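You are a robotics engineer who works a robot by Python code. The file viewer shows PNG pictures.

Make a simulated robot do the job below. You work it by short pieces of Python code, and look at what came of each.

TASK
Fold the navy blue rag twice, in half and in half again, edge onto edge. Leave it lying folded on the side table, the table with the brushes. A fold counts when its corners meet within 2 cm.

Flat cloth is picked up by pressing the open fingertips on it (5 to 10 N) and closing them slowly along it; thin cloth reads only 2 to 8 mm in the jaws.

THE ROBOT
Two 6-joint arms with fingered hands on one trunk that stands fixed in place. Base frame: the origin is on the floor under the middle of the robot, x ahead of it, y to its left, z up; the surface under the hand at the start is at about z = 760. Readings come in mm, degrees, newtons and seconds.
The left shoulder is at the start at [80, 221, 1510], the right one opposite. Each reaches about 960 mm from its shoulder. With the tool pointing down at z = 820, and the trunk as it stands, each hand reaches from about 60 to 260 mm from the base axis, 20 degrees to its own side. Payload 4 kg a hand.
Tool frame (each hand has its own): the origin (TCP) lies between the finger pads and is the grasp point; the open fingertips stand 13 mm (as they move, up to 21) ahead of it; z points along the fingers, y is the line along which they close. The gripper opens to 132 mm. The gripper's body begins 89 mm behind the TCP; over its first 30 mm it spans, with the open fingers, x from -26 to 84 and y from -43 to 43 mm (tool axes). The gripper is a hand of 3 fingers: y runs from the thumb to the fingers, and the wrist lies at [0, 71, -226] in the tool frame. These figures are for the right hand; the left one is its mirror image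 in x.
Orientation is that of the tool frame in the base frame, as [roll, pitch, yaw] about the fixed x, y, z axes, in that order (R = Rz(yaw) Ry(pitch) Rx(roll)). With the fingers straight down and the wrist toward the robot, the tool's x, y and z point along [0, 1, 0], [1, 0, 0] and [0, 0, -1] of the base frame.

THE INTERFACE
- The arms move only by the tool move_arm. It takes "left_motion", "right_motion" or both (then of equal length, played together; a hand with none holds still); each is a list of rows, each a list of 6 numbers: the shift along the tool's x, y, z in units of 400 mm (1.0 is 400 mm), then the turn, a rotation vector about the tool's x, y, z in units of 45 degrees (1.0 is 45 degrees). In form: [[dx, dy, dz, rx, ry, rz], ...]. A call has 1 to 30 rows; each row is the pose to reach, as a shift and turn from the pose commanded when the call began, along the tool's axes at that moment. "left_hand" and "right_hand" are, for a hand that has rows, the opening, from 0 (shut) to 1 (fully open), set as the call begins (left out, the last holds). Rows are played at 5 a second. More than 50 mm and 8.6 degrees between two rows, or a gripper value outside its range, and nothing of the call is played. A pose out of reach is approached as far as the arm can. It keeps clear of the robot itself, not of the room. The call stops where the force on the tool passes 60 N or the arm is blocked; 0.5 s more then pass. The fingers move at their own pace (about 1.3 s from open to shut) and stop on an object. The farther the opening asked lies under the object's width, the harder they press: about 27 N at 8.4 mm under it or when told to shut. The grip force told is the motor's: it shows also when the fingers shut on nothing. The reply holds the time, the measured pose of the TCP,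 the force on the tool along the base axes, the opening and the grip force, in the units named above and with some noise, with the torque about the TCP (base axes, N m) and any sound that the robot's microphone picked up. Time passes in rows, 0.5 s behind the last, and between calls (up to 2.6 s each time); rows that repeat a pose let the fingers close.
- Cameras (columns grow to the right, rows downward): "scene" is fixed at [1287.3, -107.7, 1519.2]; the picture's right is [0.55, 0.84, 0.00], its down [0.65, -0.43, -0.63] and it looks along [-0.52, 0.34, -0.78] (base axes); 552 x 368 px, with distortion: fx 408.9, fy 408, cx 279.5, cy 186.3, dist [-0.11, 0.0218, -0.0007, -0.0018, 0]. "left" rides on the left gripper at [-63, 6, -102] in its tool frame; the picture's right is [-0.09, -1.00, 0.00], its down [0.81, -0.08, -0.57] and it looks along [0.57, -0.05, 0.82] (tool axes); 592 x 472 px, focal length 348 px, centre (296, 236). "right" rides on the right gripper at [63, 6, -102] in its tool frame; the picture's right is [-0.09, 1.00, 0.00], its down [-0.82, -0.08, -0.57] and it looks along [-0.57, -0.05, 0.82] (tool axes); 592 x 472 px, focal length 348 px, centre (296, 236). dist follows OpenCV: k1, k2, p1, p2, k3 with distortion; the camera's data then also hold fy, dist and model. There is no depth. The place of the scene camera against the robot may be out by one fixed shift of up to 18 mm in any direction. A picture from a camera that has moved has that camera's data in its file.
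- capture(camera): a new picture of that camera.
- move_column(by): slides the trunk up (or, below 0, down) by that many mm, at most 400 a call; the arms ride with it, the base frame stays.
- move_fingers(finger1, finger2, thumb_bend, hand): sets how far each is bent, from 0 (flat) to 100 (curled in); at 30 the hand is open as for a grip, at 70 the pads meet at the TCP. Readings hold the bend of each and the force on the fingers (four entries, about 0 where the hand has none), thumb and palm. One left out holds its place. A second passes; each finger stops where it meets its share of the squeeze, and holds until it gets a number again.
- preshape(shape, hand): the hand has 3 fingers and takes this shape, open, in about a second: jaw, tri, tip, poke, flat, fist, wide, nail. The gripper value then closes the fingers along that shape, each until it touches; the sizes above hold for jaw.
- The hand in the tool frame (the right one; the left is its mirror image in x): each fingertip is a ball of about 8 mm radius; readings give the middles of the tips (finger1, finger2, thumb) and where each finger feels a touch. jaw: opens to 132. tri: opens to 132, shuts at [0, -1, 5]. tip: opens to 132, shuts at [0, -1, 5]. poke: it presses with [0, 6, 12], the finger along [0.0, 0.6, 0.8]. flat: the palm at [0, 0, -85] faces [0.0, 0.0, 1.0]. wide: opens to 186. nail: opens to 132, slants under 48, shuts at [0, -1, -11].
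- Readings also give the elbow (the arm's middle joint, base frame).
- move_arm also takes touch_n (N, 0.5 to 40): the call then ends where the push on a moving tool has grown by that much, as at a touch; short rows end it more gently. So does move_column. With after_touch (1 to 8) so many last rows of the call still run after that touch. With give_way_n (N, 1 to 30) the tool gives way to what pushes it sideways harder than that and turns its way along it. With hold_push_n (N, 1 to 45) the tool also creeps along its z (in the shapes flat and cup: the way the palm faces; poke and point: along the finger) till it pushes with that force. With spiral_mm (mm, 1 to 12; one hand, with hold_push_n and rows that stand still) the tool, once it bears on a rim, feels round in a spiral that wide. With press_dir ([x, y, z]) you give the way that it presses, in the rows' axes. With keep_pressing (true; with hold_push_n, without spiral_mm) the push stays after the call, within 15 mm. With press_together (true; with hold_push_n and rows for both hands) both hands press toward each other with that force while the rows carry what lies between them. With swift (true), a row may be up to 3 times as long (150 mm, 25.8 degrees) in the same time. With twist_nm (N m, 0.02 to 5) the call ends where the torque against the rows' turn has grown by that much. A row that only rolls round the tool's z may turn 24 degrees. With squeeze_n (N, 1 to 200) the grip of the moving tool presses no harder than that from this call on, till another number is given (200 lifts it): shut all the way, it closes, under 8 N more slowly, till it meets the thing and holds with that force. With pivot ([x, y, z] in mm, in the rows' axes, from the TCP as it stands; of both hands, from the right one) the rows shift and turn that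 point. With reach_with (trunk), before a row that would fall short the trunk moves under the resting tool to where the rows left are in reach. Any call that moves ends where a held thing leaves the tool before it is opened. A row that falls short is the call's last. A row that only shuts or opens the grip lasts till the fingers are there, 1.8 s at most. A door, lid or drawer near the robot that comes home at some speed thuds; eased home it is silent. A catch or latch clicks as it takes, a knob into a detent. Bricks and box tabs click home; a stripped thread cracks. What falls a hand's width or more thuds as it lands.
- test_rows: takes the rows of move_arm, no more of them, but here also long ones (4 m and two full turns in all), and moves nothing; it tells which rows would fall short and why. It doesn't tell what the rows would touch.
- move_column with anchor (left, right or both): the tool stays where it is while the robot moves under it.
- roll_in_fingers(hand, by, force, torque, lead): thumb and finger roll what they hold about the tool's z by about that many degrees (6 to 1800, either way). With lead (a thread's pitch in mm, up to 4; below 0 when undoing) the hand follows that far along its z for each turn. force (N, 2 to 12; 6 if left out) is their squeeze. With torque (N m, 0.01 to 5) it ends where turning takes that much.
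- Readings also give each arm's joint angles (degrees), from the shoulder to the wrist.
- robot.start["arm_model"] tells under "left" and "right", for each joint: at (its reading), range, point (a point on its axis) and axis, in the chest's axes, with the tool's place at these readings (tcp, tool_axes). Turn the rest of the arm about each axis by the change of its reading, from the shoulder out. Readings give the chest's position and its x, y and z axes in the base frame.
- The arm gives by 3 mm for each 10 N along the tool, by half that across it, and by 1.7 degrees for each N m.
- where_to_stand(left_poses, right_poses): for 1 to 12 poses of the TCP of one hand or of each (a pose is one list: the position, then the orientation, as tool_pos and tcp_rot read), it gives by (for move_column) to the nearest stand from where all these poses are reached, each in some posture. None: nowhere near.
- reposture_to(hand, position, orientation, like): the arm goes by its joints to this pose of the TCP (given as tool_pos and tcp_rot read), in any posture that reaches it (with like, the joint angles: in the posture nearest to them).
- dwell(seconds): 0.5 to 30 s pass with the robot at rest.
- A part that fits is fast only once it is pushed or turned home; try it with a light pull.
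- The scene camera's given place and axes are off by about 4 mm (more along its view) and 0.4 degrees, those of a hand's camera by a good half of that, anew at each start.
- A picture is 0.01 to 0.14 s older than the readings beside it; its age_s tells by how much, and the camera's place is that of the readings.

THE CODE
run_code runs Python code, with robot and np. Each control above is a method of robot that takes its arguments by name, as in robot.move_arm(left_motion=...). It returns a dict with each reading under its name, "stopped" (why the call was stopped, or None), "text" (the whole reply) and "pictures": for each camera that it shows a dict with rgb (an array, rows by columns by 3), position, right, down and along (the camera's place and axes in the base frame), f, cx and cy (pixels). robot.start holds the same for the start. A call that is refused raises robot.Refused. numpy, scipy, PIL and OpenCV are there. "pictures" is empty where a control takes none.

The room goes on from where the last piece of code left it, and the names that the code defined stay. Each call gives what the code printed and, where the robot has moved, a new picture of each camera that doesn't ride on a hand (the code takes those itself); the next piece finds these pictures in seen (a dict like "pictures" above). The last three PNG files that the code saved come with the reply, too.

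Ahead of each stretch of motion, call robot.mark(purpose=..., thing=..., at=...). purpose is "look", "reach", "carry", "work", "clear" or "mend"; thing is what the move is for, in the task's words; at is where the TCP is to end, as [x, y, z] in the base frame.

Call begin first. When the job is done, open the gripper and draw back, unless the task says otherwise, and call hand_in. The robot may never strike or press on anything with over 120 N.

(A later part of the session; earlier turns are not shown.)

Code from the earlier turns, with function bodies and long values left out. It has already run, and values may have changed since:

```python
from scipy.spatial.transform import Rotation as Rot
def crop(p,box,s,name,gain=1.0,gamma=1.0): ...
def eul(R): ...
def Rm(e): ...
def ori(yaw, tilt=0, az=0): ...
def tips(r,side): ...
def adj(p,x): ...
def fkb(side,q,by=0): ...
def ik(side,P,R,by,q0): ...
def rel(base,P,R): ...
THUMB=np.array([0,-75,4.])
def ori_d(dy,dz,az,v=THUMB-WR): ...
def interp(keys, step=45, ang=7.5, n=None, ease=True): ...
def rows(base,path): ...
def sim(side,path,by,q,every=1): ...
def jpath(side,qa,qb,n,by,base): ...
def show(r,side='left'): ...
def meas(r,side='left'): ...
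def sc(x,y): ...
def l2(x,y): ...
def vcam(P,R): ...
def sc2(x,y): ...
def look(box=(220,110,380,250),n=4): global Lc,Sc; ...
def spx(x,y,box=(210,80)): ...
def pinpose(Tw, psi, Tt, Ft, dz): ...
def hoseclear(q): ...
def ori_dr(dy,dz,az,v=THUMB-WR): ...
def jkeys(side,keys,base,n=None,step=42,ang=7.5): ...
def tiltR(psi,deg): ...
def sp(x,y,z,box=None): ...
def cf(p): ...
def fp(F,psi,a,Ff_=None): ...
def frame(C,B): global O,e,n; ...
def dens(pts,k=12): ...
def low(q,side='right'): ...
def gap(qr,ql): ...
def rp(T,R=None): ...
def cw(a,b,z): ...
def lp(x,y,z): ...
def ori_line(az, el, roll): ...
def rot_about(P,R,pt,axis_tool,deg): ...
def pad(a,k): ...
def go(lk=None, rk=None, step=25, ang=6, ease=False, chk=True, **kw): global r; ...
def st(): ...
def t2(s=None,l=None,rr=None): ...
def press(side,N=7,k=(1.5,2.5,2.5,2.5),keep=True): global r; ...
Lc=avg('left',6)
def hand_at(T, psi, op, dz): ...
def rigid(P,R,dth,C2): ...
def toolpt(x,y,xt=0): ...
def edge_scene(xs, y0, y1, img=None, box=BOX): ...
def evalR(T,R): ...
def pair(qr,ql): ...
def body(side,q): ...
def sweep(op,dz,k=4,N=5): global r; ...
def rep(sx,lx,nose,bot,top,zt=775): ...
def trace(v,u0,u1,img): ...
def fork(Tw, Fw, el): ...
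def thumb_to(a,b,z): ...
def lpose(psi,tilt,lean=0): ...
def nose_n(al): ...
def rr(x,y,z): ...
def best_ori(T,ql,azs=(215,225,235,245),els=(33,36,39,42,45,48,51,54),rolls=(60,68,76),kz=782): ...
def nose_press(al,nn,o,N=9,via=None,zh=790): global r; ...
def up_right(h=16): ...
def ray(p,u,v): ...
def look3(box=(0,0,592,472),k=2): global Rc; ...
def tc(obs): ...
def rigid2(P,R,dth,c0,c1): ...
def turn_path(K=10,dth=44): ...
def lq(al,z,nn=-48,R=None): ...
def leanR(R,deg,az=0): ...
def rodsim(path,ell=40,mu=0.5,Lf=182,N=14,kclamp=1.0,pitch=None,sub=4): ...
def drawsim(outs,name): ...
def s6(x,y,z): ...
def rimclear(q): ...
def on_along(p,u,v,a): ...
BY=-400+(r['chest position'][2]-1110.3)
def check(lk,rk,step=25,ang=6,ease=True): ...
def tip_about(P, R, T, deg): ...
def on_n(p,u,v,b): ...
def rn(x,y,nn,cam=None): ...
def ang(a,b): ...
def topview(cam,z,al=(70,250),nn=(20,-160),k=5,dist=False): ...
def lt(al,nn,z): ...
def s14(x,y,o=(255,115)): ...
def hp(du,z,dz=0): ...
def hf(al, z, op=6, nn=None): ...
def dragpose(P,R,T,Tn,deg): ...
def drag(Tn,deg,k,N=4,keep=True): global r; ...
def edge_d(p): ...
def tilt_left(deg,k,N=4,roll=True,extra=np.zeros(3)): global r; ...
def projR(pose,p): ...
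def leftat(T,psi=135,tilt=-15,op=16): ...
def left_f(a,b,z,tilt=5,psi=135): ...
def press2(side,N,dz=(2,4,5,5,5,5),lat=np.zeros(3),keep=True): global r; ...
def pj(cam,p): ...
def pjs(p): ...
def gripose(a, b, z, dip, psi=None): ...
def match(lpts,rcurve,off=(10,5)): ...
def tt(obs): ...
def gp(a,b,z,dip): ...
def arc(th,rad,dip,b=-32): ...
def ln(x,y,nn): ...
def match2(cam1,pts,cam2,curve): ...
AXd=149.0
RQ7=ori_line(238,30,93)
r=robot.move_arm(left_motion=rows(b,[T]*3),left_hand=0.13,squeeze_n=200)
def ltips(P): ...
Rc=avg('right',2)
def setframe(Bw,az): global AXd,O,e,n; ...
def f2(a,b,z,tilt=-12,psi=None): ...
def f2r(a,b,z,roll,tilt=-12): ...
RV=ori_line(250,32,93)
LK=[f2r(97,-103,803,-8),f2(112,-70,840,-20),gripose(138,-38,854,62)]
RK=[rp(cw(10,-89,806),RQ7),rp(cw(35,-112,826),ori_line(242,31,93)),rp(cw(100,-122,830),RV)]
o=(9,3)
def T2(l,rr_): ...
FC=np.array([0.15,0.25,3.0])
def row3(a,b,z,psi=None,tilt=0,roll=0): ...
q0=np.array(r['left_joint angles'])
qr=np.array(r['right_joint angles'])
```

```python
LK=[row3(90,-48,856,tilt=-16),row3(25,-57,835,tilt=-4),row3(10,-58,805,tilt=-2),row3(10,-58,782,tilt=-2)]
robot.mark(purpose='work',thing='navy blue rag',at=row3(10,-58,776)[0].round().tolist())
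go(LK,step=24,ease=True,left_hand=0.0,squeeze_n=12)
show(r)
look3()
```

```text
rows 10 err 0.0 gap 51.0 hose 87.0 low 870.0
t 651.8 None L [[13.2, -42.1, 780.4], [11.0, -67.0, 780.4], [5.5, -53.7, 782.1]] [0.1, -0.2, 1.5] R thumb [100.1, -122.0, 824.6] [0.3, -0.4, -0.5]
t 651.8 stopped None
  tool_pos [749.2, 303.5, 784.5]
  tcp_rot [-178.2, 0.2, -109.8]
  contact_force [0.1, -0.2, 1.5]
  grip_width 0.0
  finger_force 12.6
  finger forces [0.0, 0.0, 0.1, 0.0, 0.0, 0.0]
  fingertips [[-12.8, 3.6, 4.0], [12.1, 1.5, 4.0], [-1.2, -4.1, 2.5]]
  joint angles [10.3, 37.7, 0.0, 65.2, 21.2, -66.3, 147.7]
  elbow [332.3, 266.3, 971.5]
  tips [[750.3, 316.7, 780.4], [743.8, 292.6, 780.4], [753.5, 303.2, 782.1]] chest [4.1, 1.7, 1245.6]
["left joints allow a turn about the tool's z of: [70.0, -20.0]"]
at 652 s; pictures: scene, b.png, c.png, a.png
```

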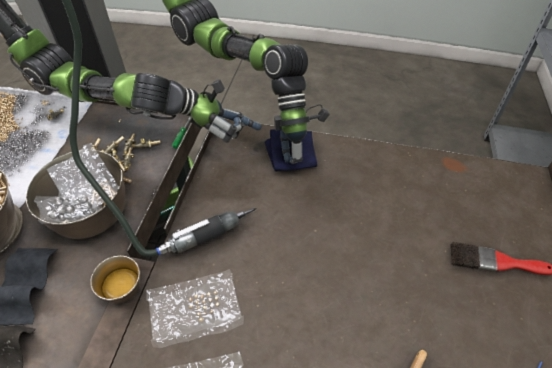

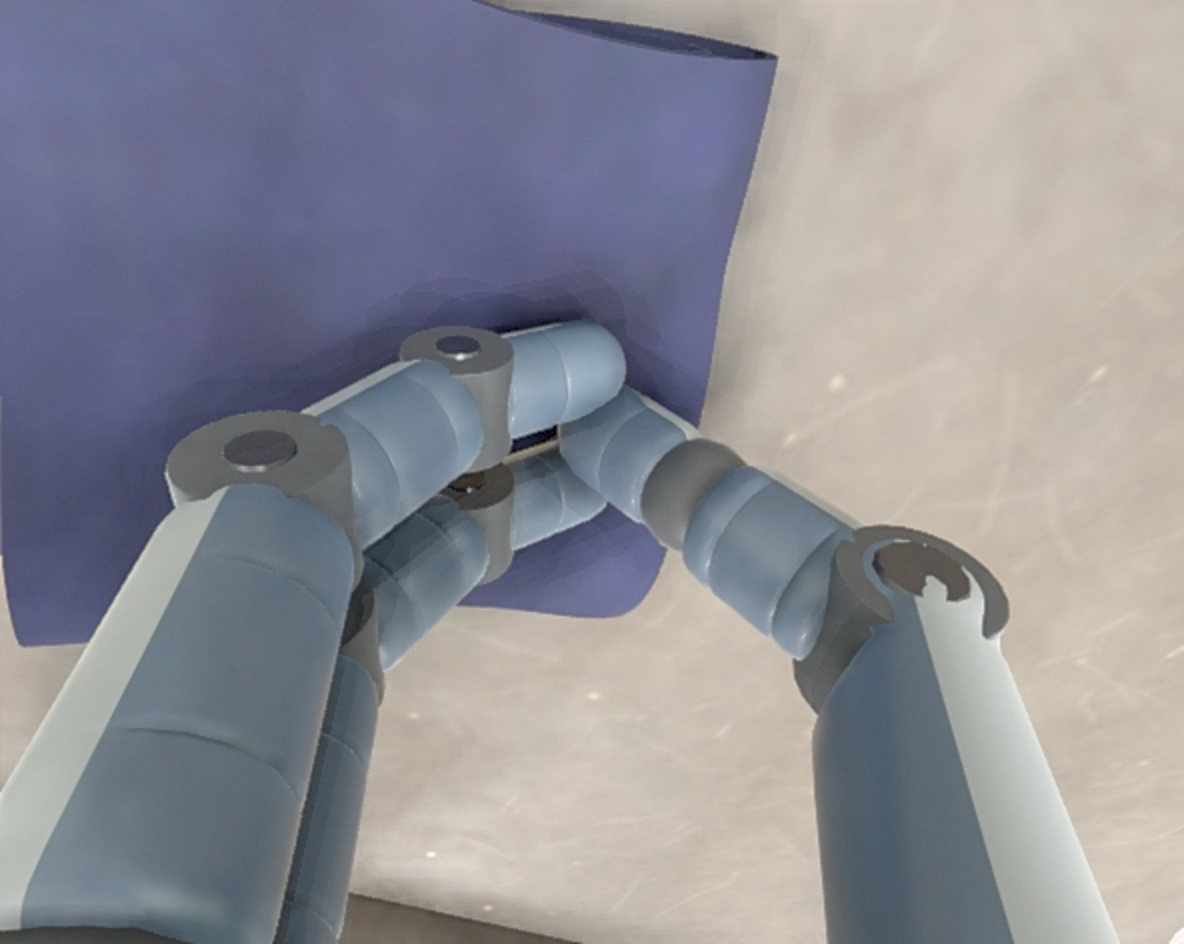

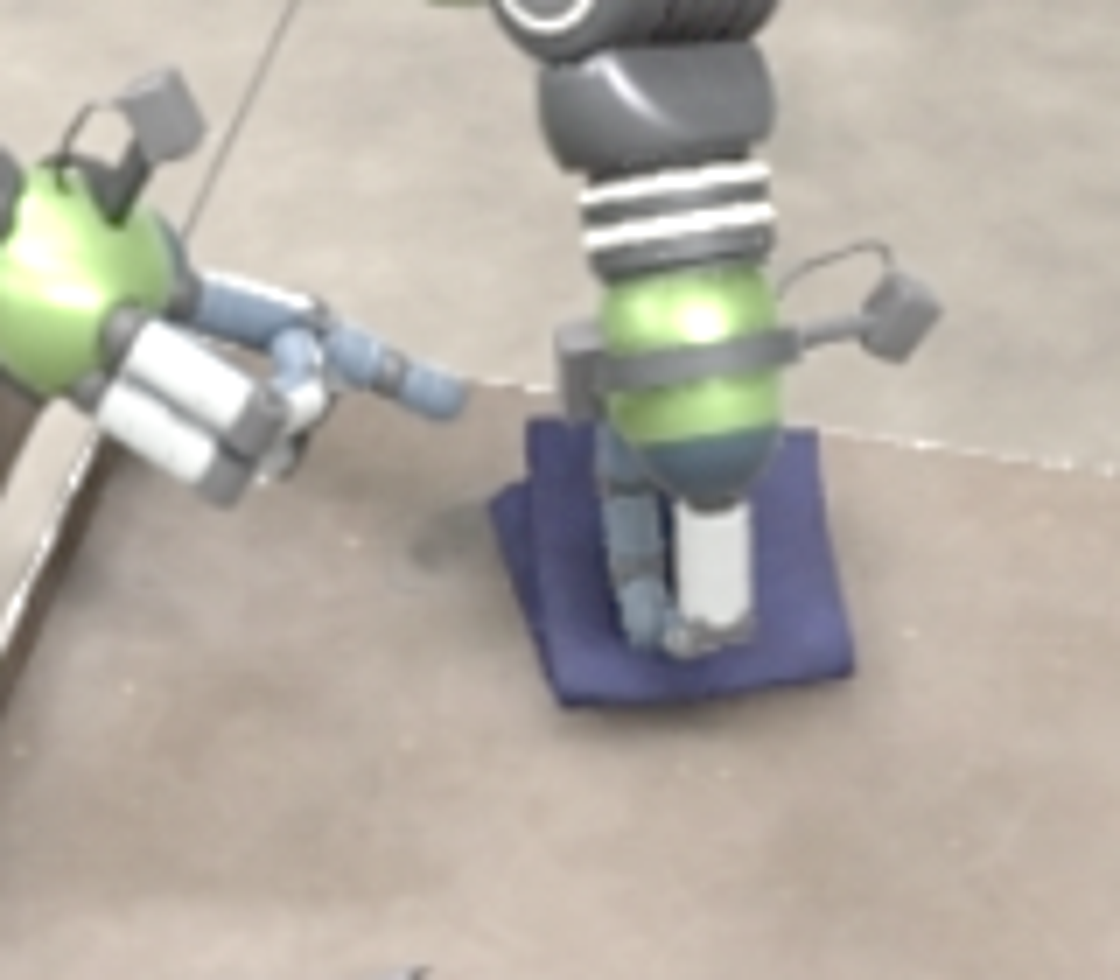

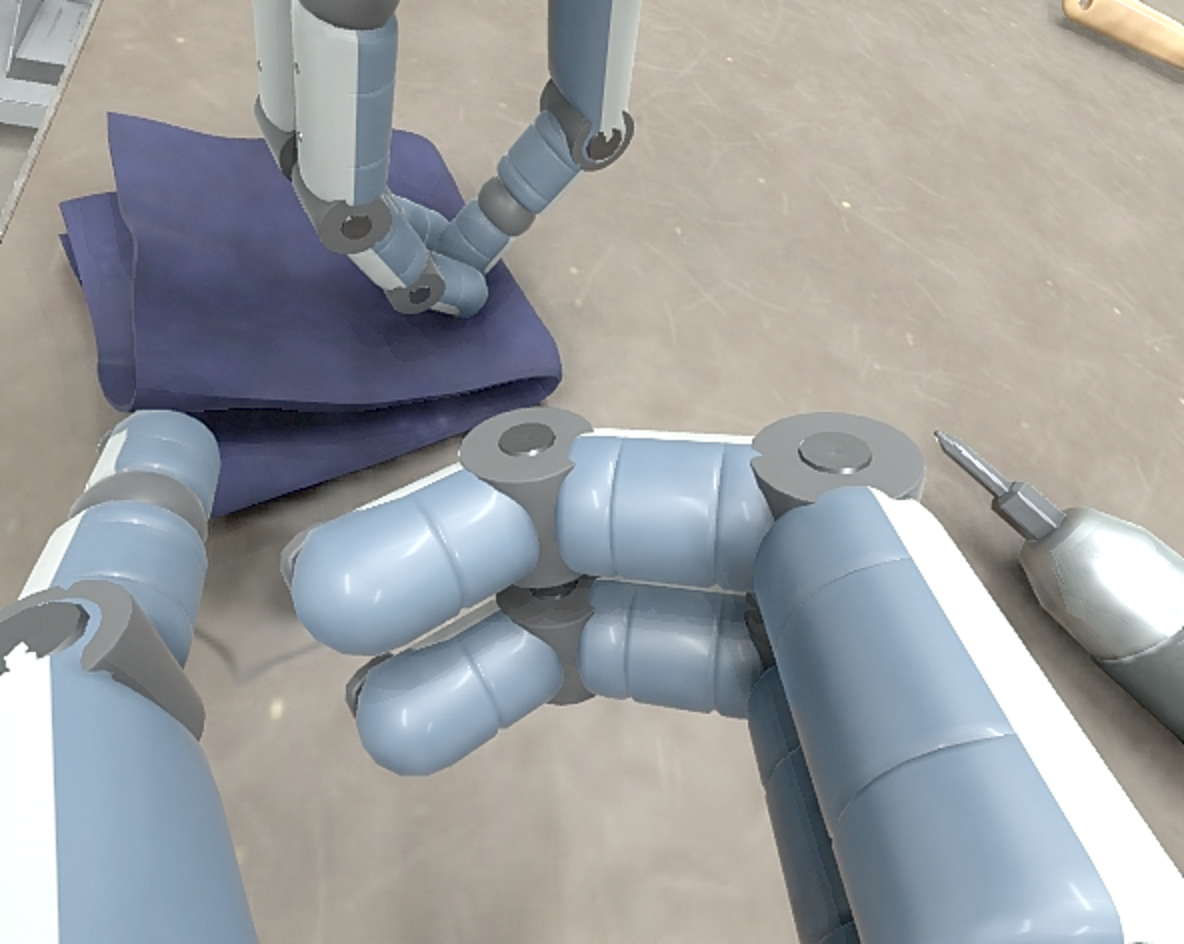

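```python
crop(Rc,(15,40,295,270),4,'a.png',1.6,0.55)
print('NR',T2((20,645),(130,410)),'C',t2(s=(817,430),rr=(107+9,113+3)))
print('nose',[lp(*p,z).tolist() for p,z in [((777,58),775),((730,250),770),((705,410),768),((665,560),772)]])
print('hem');match([(80,643),(470,606),(540,613),(600,618)],[(130,410),(220,409),(300,410),(370,408),(430,398),(490,385),(540,376),(558,377)],off=o)
print('C end');match([(2,450),(2,550),(10,600)],[(107,113),(115,180),(133,240),(133,300),(134,370),(133,405)],off=o)
```

```text
NR ([105.9, -93.6, 802.8], [0.6, 0.6]) C ([87.4, 16.4, 790.4], 0.2)
nose [[-9.6, 2.6, 775.0], [-9.9, -25.7, 770.0], [-12.1, -57.7, 768.0], [-9.4, -94.0, 772.0]]
hem
(80, 643) [ 98.6 -95.2 800.5] 1.5
(470, 606) [  32.4 -100.8  782. ] 1.2
(540, 613) [  17.6 -102.5  781.5] 1.5
(600, 618) [   4.5 -103.7  781. ] 0.6
C end
(2, 450) [ 94.4 -52.4 803. ] 0.1
(2, 550) [ 96.5 -66.6 808. ] 0.5
(10, 600) [ 99.1 -77.  808. ] 0.4
at 652 s; pictures: a.png
```

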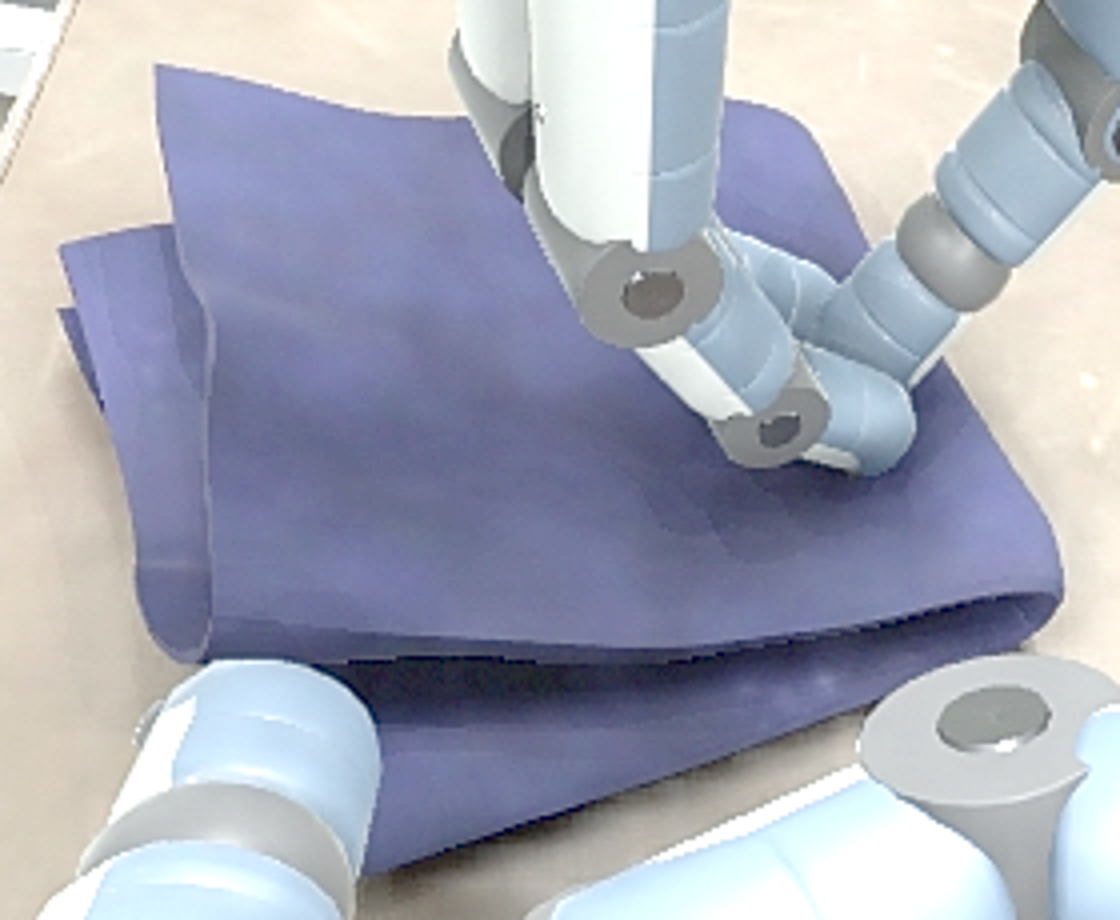

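```python
press2('left',8,dz=(1.5,3,3,3),keep=True)
RQ8=ori_line(246,31,93)
robot.mark(purpose='work',thing='navy blue rag',at=rp(cw(102,-93,777),RQ8)[0].round().tolist())
go(None,[rp(cw(96,-95,826),RQ8),rp(cw(95,-84,818),RQ8),rp(cw(99,-87,800),RQ8),rp(cw(101,-93,783),RQ8)],step=12,ease=True)
look3()
```

```text
t 652.8 None L [[14.4, -42.7, 776.6], [12.2, -67.6, 776.6], [6.7, -54.2, 778.3]] [0.4, -1.1, 4.5] R thumb [100.1, -122.0, 824.7] [-0.4, 0.9, 0.7]
rows 9 err 0.0 gap 22.0 hose 90.0 low 873.0
t 655.2 None L [[11.5, -43.2, 775.4], [11.7, -66.9, 775.7], [6.2, -53.6, 777.4]] [-1.1, -1.6, 6.9] R thumb [101.3, -92.2, 781.8] [0.4, -1.0, 0.0]
at 655 s; pictures: scene, b.png, c.png, a.png
```

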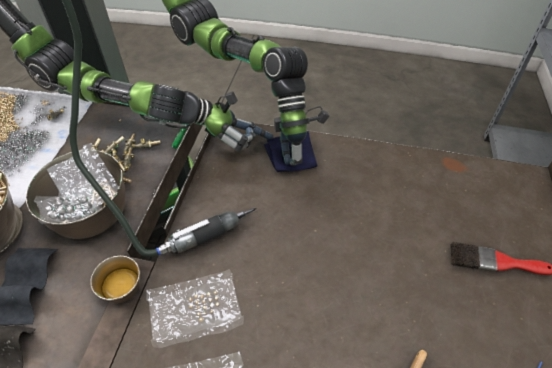

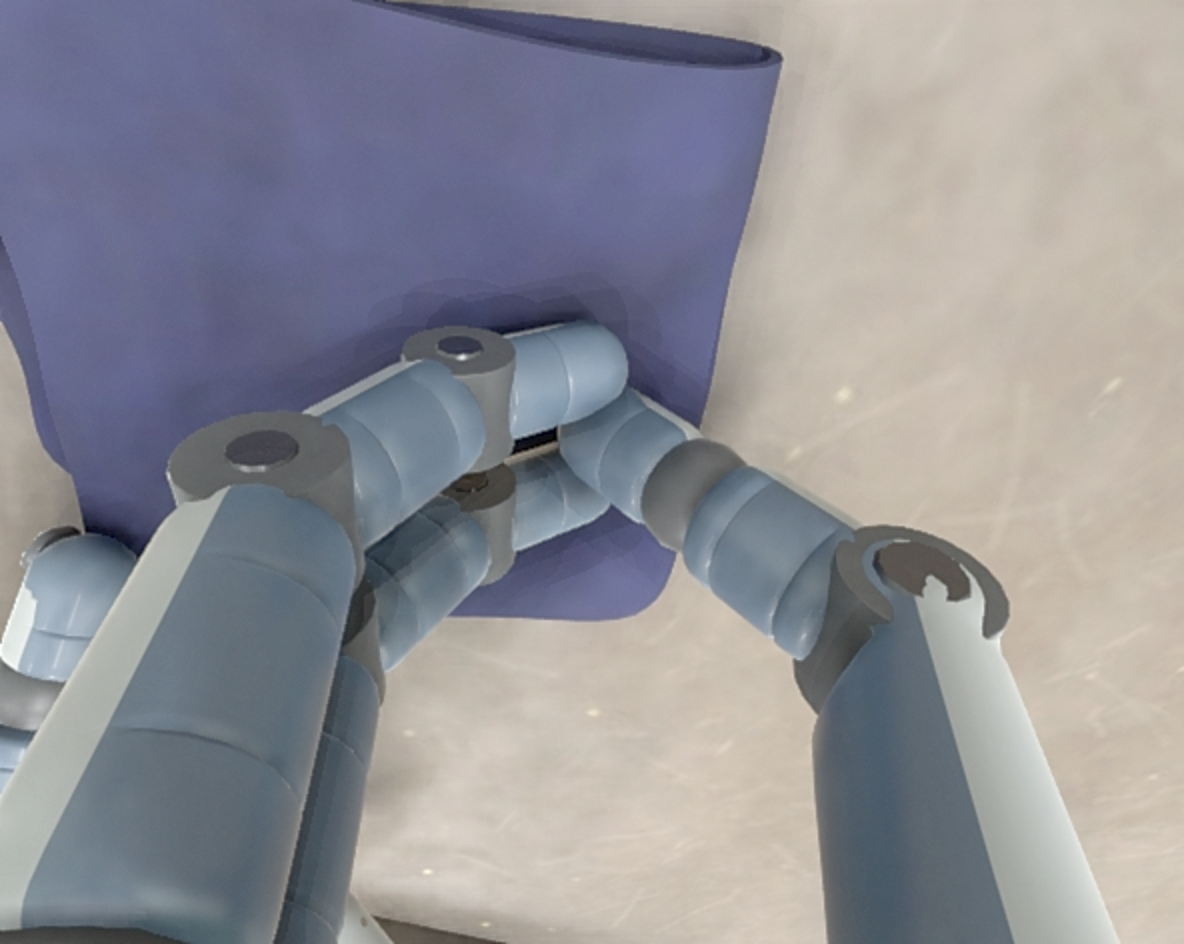

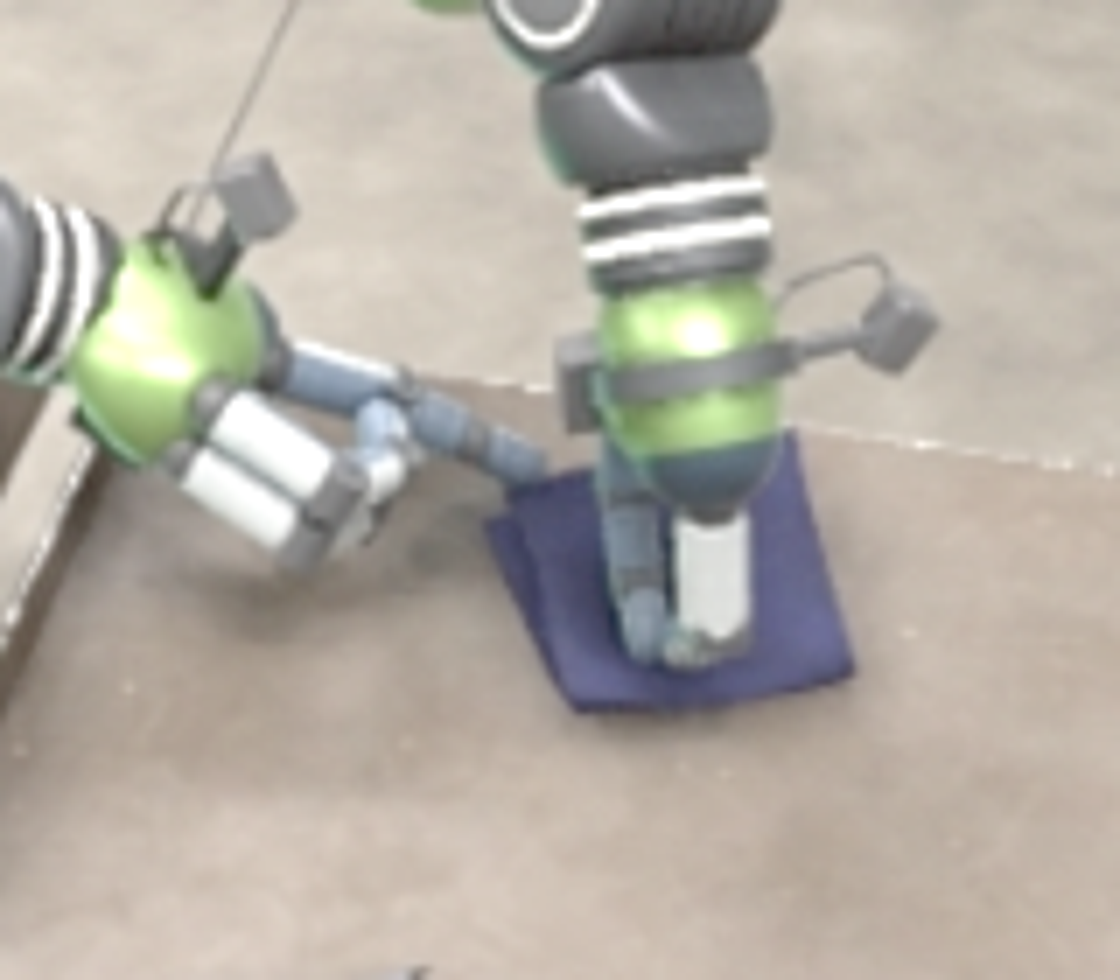

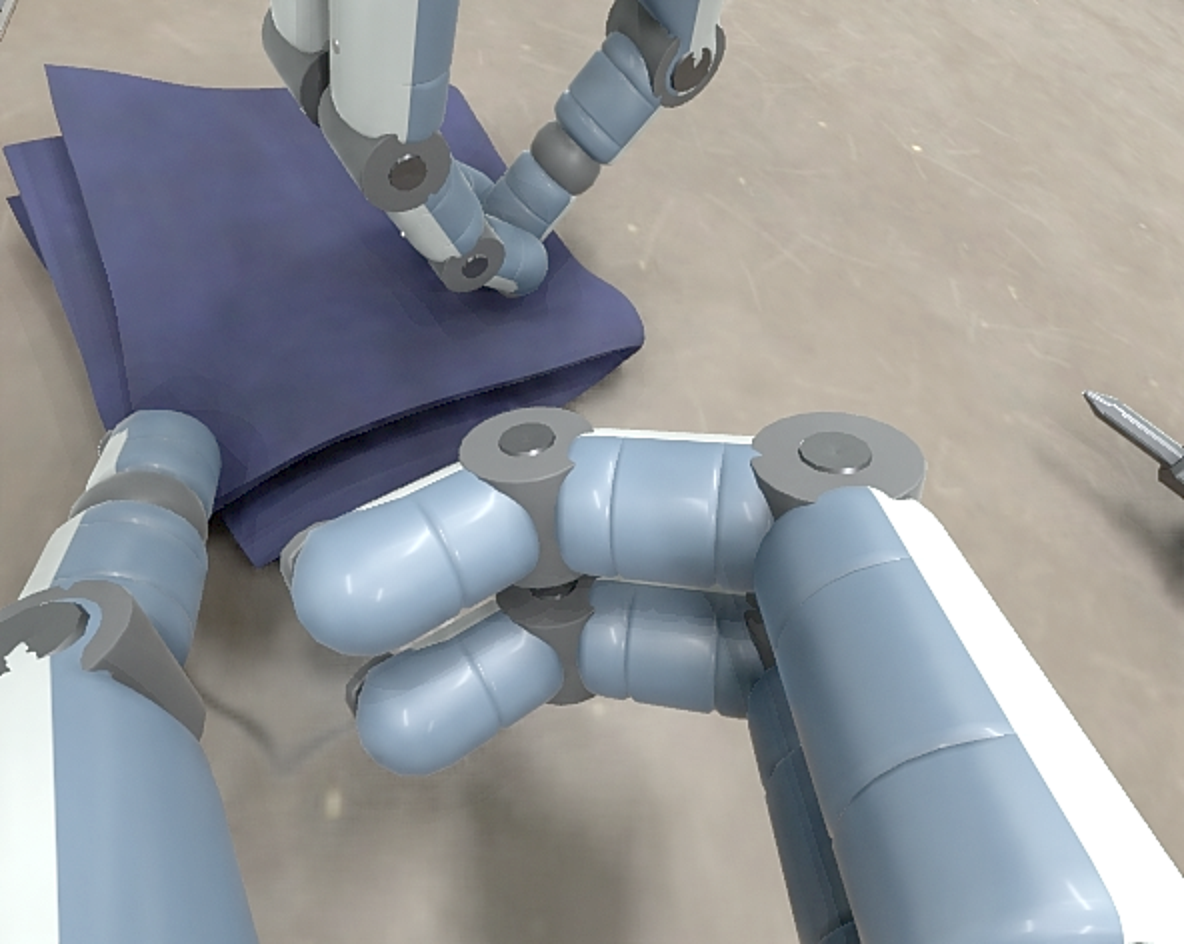

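```python
crop(Rc,(0,20,340,300),3,'a.png',1.6,0.55)
print('NL',rr(257+9,567+3,762),cf(sp(485,523,763)))
print('A',rr(7+9,199+3,771),'D',rr(4+9,147+3,778),'C',t2(s=(793,430),rr=(45+9,65+3)))
print('junction',rr(645+9,340+3,778),cf(sp(580,711,772)))
print('C end');match([(5,250),(25,310),(45,390),(65,460),(82,525)],[(45,65),(62,135),(85,205),(105,270),(120,340),(130,415)],off=o)
print('flap hem scene',[cf(sp(x,y,z)).tolist() for x,y,z in [(512,492,778),(535,570,788),(548,630,785)]])
print('flap hem r',[rr(x+9,y+3,z).tolist() for x,y,z in [(220,505,775),(300,460,783),(400,410,787),(500,380,785),(600,352,782)]])
```

```text
NL [  95.6 -110.6  762. ] [  94.1 -107.8  763. ]
A [109.8  -6.1 771. ] D [105.8   1.7 778. ] C ([90.9, 8.5, 790.0], 1.0)
junction [  -5.6 -102.6  778. ] [-11.7 -96.3 772. ]
C end
(5, 250) [ 96.9 -31.5 779.5] 1.0
(25, 310) [ 97.8 -40.7 779. ] 0.5
(45, 390) [ 99.8 -54.8 778.5] 0.7
(65, 460) [103.5 -70.8 775.5] 0.5
(82, 525) [101.2 -81.6 780.5] 21.0
flap hem scene [[92.8, -97.6, 778.0], [42.7, -99.9, 788.0], [16.2, -101.2, 785.0]]
flap hem r [[97.0, -101.5, 775.0], [81.5, -103.0, 783.0], [61.0, -102.7, 787.0], [38.0, -103.0, 785.0], [10.5, -103.6, 782.0]]
at 655 s; pictures: a.png
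```

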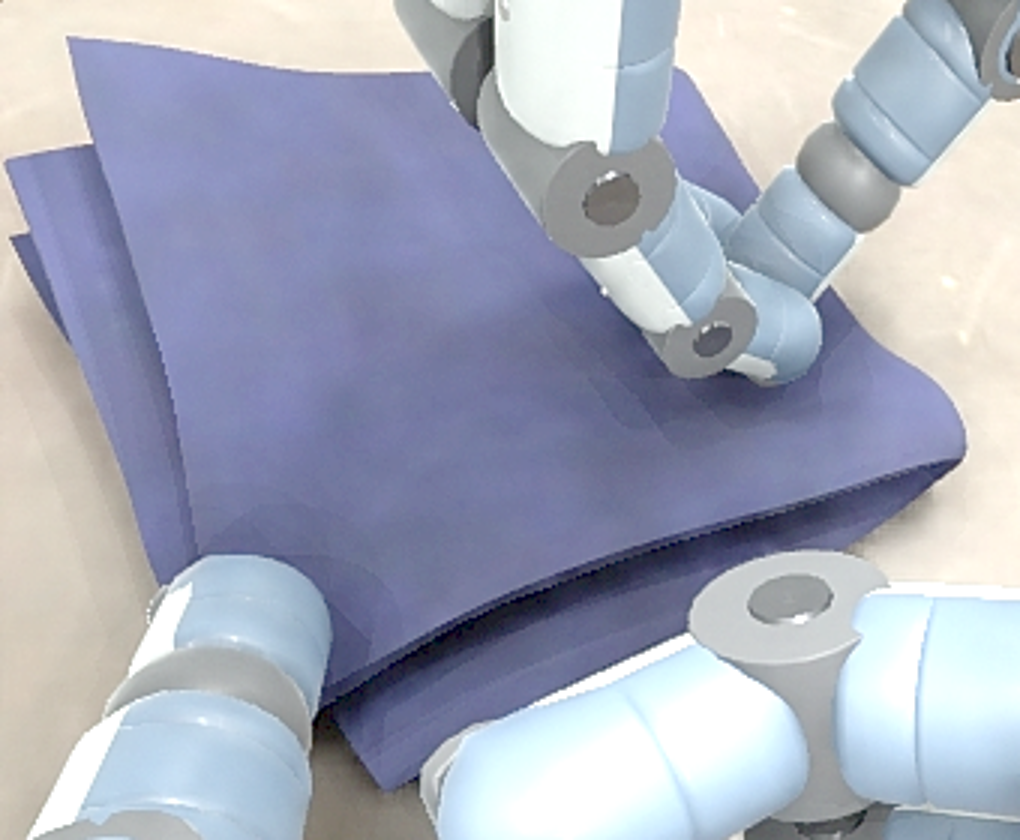

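```python
b=meas(r,'right'); path=[rp(cw(100,-92.5,777),RQ8),rp(cw(100,-92.5,774),RQ8),rp(cw(100,-92.5,774),RQ8)]
prev=100
for a in (85,71,57,43):
    path+=[rp(cw(prev-1,-92,790),RQ8),rp(cw(a+2,-91,797),RQ8),rp(cw(a,-91.5,785),RQ8),rp(cw(a,-92,776),RQ8),rp(cw(a,-92,774),RQ8),rp(cw(a,-92,774),RQ8)]; prev=a
ql=np.array(r['left_joint angles']); qr=np.array(r['right_joint angles']); out=[]
for P in path:
    qr,e1=ik('right',*P,BY,qr); out.append((round(e1,1),gap(qr,ql),hoseclear(qr)[0],rimclear(qr)))
out=np.array(out); print(len(path),out.max(0),out.min(0))
if out[:,1].min()>=8 and out[:,3].min()>=18:
    robot.mark(purpose='work',thing='navy blue rag',at=path[-1][0].round().tolist())
    r=robot.move_arm(right_motion=rows(b,path)); st()
    look3()
```

```text
27 [  0.  43. 126.  77.] [ 0.  5. 84. 45.]
at 655 s; pictures: none, as the robot has not moved
```

```python
qr=np.array(r['right_joint angles'])
for P in path:
    qr,e1=ik('right',*P,BY,qr); p=pair(qr,ql); print(cf(P[0]+P[1]@THUMB).round().tolist(),p[0],p[1],p[3],cf(p[4]).round().tolist())
```

```text
[100.0, -92.0, 777.0] 42 thumb fing2 [45.0, -57.0, 817.0]
[100.0, -92.0, 774.0] 43 thumb fing2 [45.0, -57.0, 817.0]
[100.0, -92.0, 774.0] 43 thumb fing2 [45.0, -57.0, 817.0]
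[99.0, -92.0, 790.0] 35 thumb fing2 [45.0, -57.0, 817.0]
[87.0, -91.0, 797.0] 23 thumb fing2 [45.0, -57.0, 817.0]
[85.0, -92.0, 785.0] 27 thumb fing2 [45.0, -57.0, 817.0]
[85.0, -92.0, 776.0] 32 thumb fing2 [45.0, -57.0, 817.0]
[85.0, -92.0, 774.0] 33 thumb fing2 [45.0, -57.0, 817.0]
[85.0, -92.0, 774.0] 33 thumb fing2 [45.0, -57.0, 817.0]
[84.0, -92.0, 790.0] 24 thumb fing2 [45.0, -57.0, 817.0]
[73.0, -91.0, 797.0] 13 thumb fing2 [45.0, -57.0, 817.0]
[71.0, -92.0, 785.0] 19 thumb fing2 [45.0, -57.0, 817.0]
[71.0, -92.0, 776.0] 25 thumb fing2 [45.0, -57.0, 817.0]
[71.0, -92.0, 774.0] 26 thumb fing2 [45.0, -57.0, 817.0]
[71.0, -92.0, 774.0] 26 thumb fing2 [45.0, -57.0, 817.0]
[70.0, -92.0, 790.0] 16 thumb fing2 [45.0, -57.0, 817.0]
[59.0, -91.0, 797.0] 7 thumb fing2 [45.0, -57.0, 817.0]
[57.0, -92.0, 785.0] 14 thumb fing2 [45.0, -57.0, 817.0]
[57.0, -92.0, 776.0] 20 thumb fing [21.0, -56.0, 774.0]
[57.0, -92.0, 774.0] 20 thumb fing [21.0, -56.0, 774.0]
[57.0, -92.0, 774.0] 20 thumb fing [21.0, -56.0, 774.0]
[56.0, -92.0, 790.0] 11 thumb fing2 [45.0, -57.0, 817.0]
[45.0, -91.0, 797.0] 5 thumb fing2 [45.0, -57.0, 817.0]
[43.0, -92.0, 785.0] 12 thumb fing [21.0, -56.0, 774.0]
[43.0, -92.0, 776.0] 11 thumb fing [21.0, -56.0, 774.0]
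[43.0, -92.0, 774.0] 11 thumb fing [21.0, -56.0, 774.0]
[43.0, -92.0, 774.0] 11 thumb fing [21.0, -56.0, 774.0]
at 655 s; pictures: none, as the robot has not moved
```

```python
path=[rp(cw(100,-92.5,777),RQ8),rp(cw(100,-92.5,774),RQ8),rp(cw(100,-92.5,774),RQ8)]
prev=100
for a,h in ((85,796),(71,794),(57,792),(43,790)):
    path+=[rp(cw(prev-1,-92.5,789),RQ8),rp(cw(a+2,-93,h),RQ8),rp(cw(a,-92.5,784),RQ8),rp(cw(a,-92.5,776),RQ8),rp(cw(a,-92.5,774),RQ8),rp(cw(a,-92.5,774),RQ8)]; prev=a
qr=np.array(r['right_joint angles']); out=[]
for P in path:
    qr,e1=ik('right',*P,BY,qr); out.append(gap(qr,ql))
print(min(out))
if min(out)>=8:
    robot.mark(purpose='work',thing='navy blue rag',at=path[-1][0].round().tolist())
    r=robot.move_arm(right_motion=rows(b,path)); st()
    look3()
```

```text
10
t 660.8 None L [[11.7, -43.4, 775.4], [11.4, -66.9, 775.7], [6.3, -53.8, 777.5]] [0.7, 0.1, 7.3] R thumb [42.0, -92.7, 776.2] [-0.8, -0.4, 3.5]
at 661 s; pictures: scene, b.png, c.png, a.png
```

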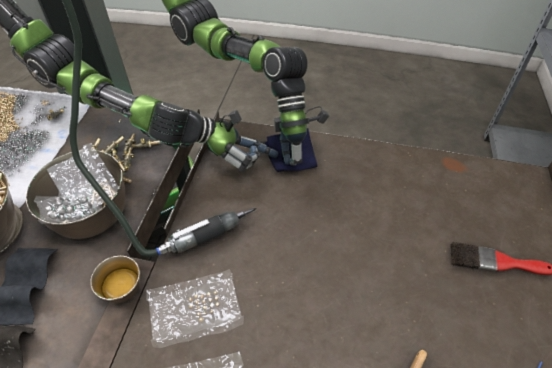

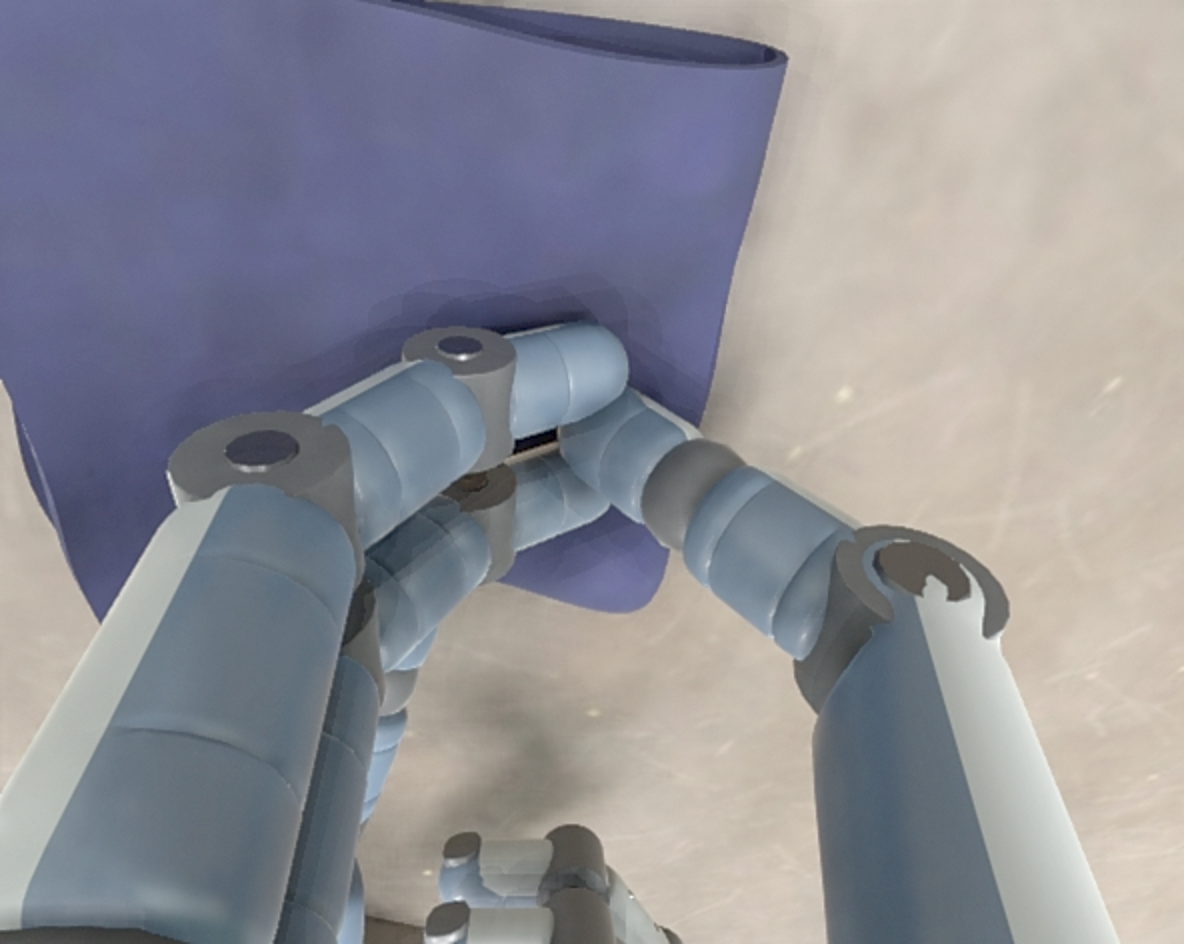

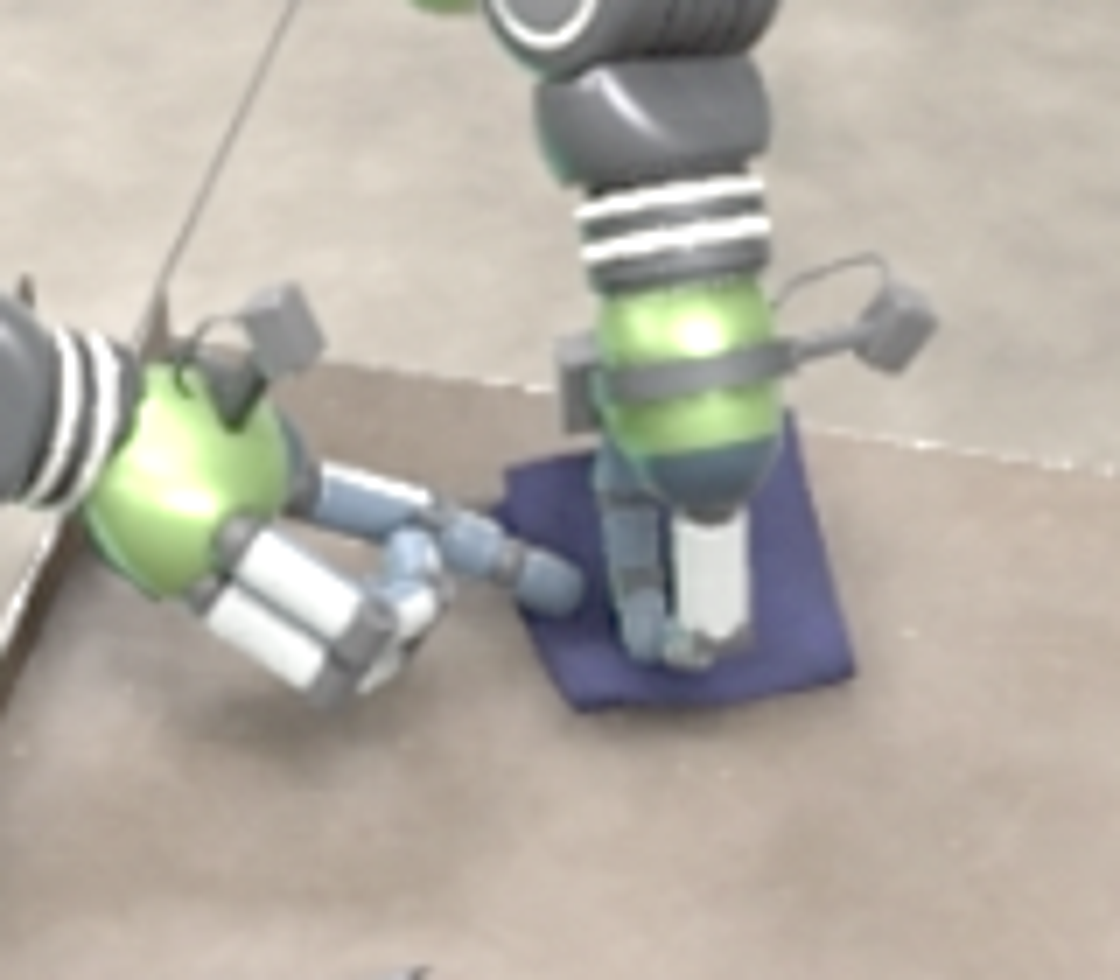

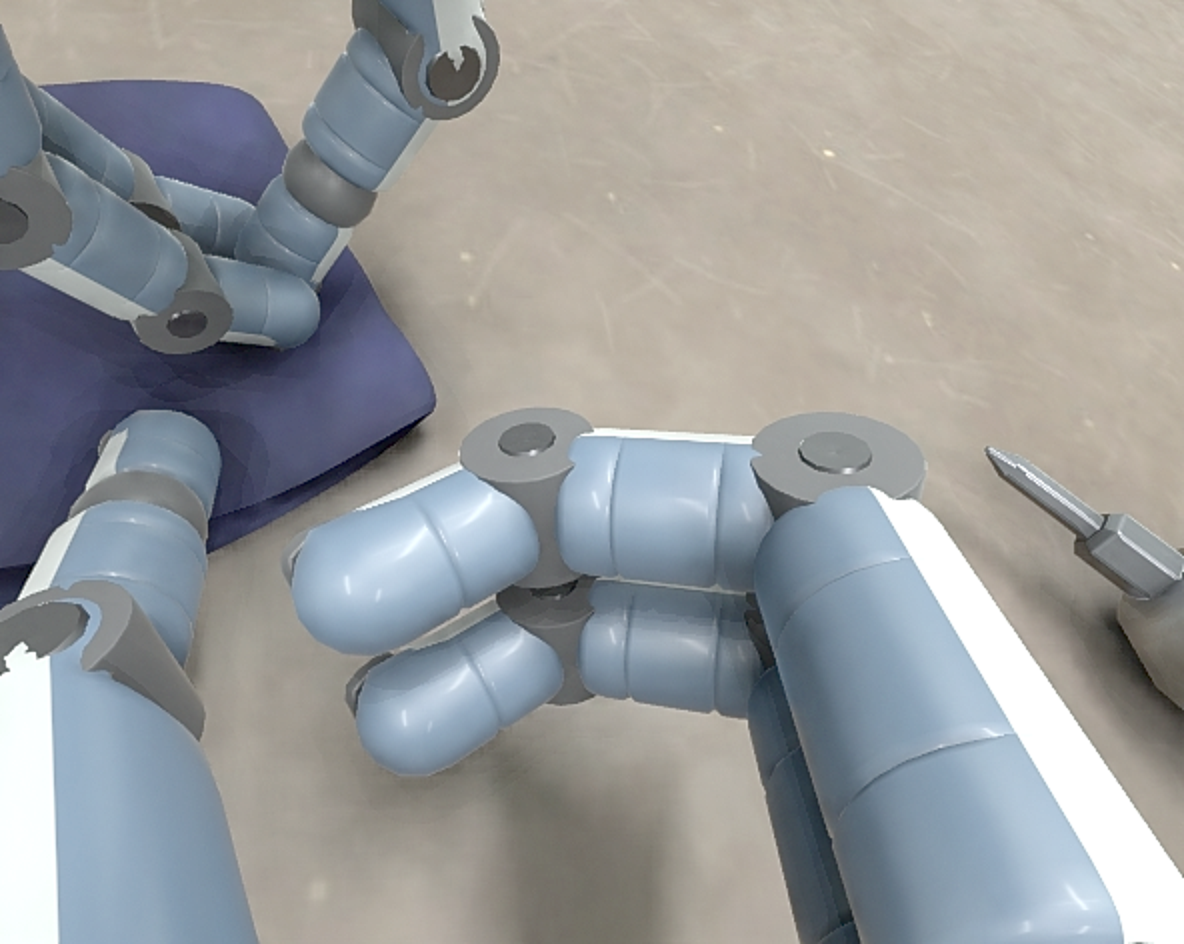

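```python
print('junction',rr(436+9,400+3,772),rr(400+9,330+3,772),rr(350+9,250+3,770),'NR',[cf(sp(503,470,z)).tolist() for z in (780,785,790)])
RK=[rp(cw(44,-97,792),RQ8),rp(cw(62,-115,815),RQ8),rp(cw(100,-124,826),RV)]
LK=[row3(9,-55,786,tilt=-2),row3(7,-68,803,tilt=-2),row3(2,-85,800,tilt=-2)]
robot.mark(purpose='work',thing='navy blue rag',at=row3(2,-85,776)[0].round().tolist())
go(None,RK,step=20,ease=True)
go(LK+[row3(2,-86,788,tilt=-2)],None,step=12,ease=True)
look3()
```

```text
junction [ -7.9 -99.3 772. ] [ -9.7 -78.9 772. ] [-10.7 -50.6 770. ] NR [[102.8, -98.8, 780.0], [97.8, -99.8, 785.0], [92.6, -100.8, 790.0]]
rows 7 err 0.0 gap 12.0 hose 78.0 low 871.0
t 662.8 None L [[11.5, -43.3, 775.3], [11.2, -66.8, 775.6], [6.2, -53.7, 777.4]] [-0.5, -0.6, 6.9] R thumb [101.1, -124.5, 824.8] [0.1, 0.4, 0.7]
rows 8 err 0.0 gap 36.0 hose 86.0 low 869.0
t 664.8 None L [[5.2, -74.3, 784.0], [4.5, -98.6, 784.4], [-1.8, -85.4, 785.7]] [0.1, 0.0, 2.0] R thumb [100.8, -123.8, 824.6] [-0.8, -0.2, -0.1]
at 665 s; pictures: scene, b.png, c.png, a.png
```

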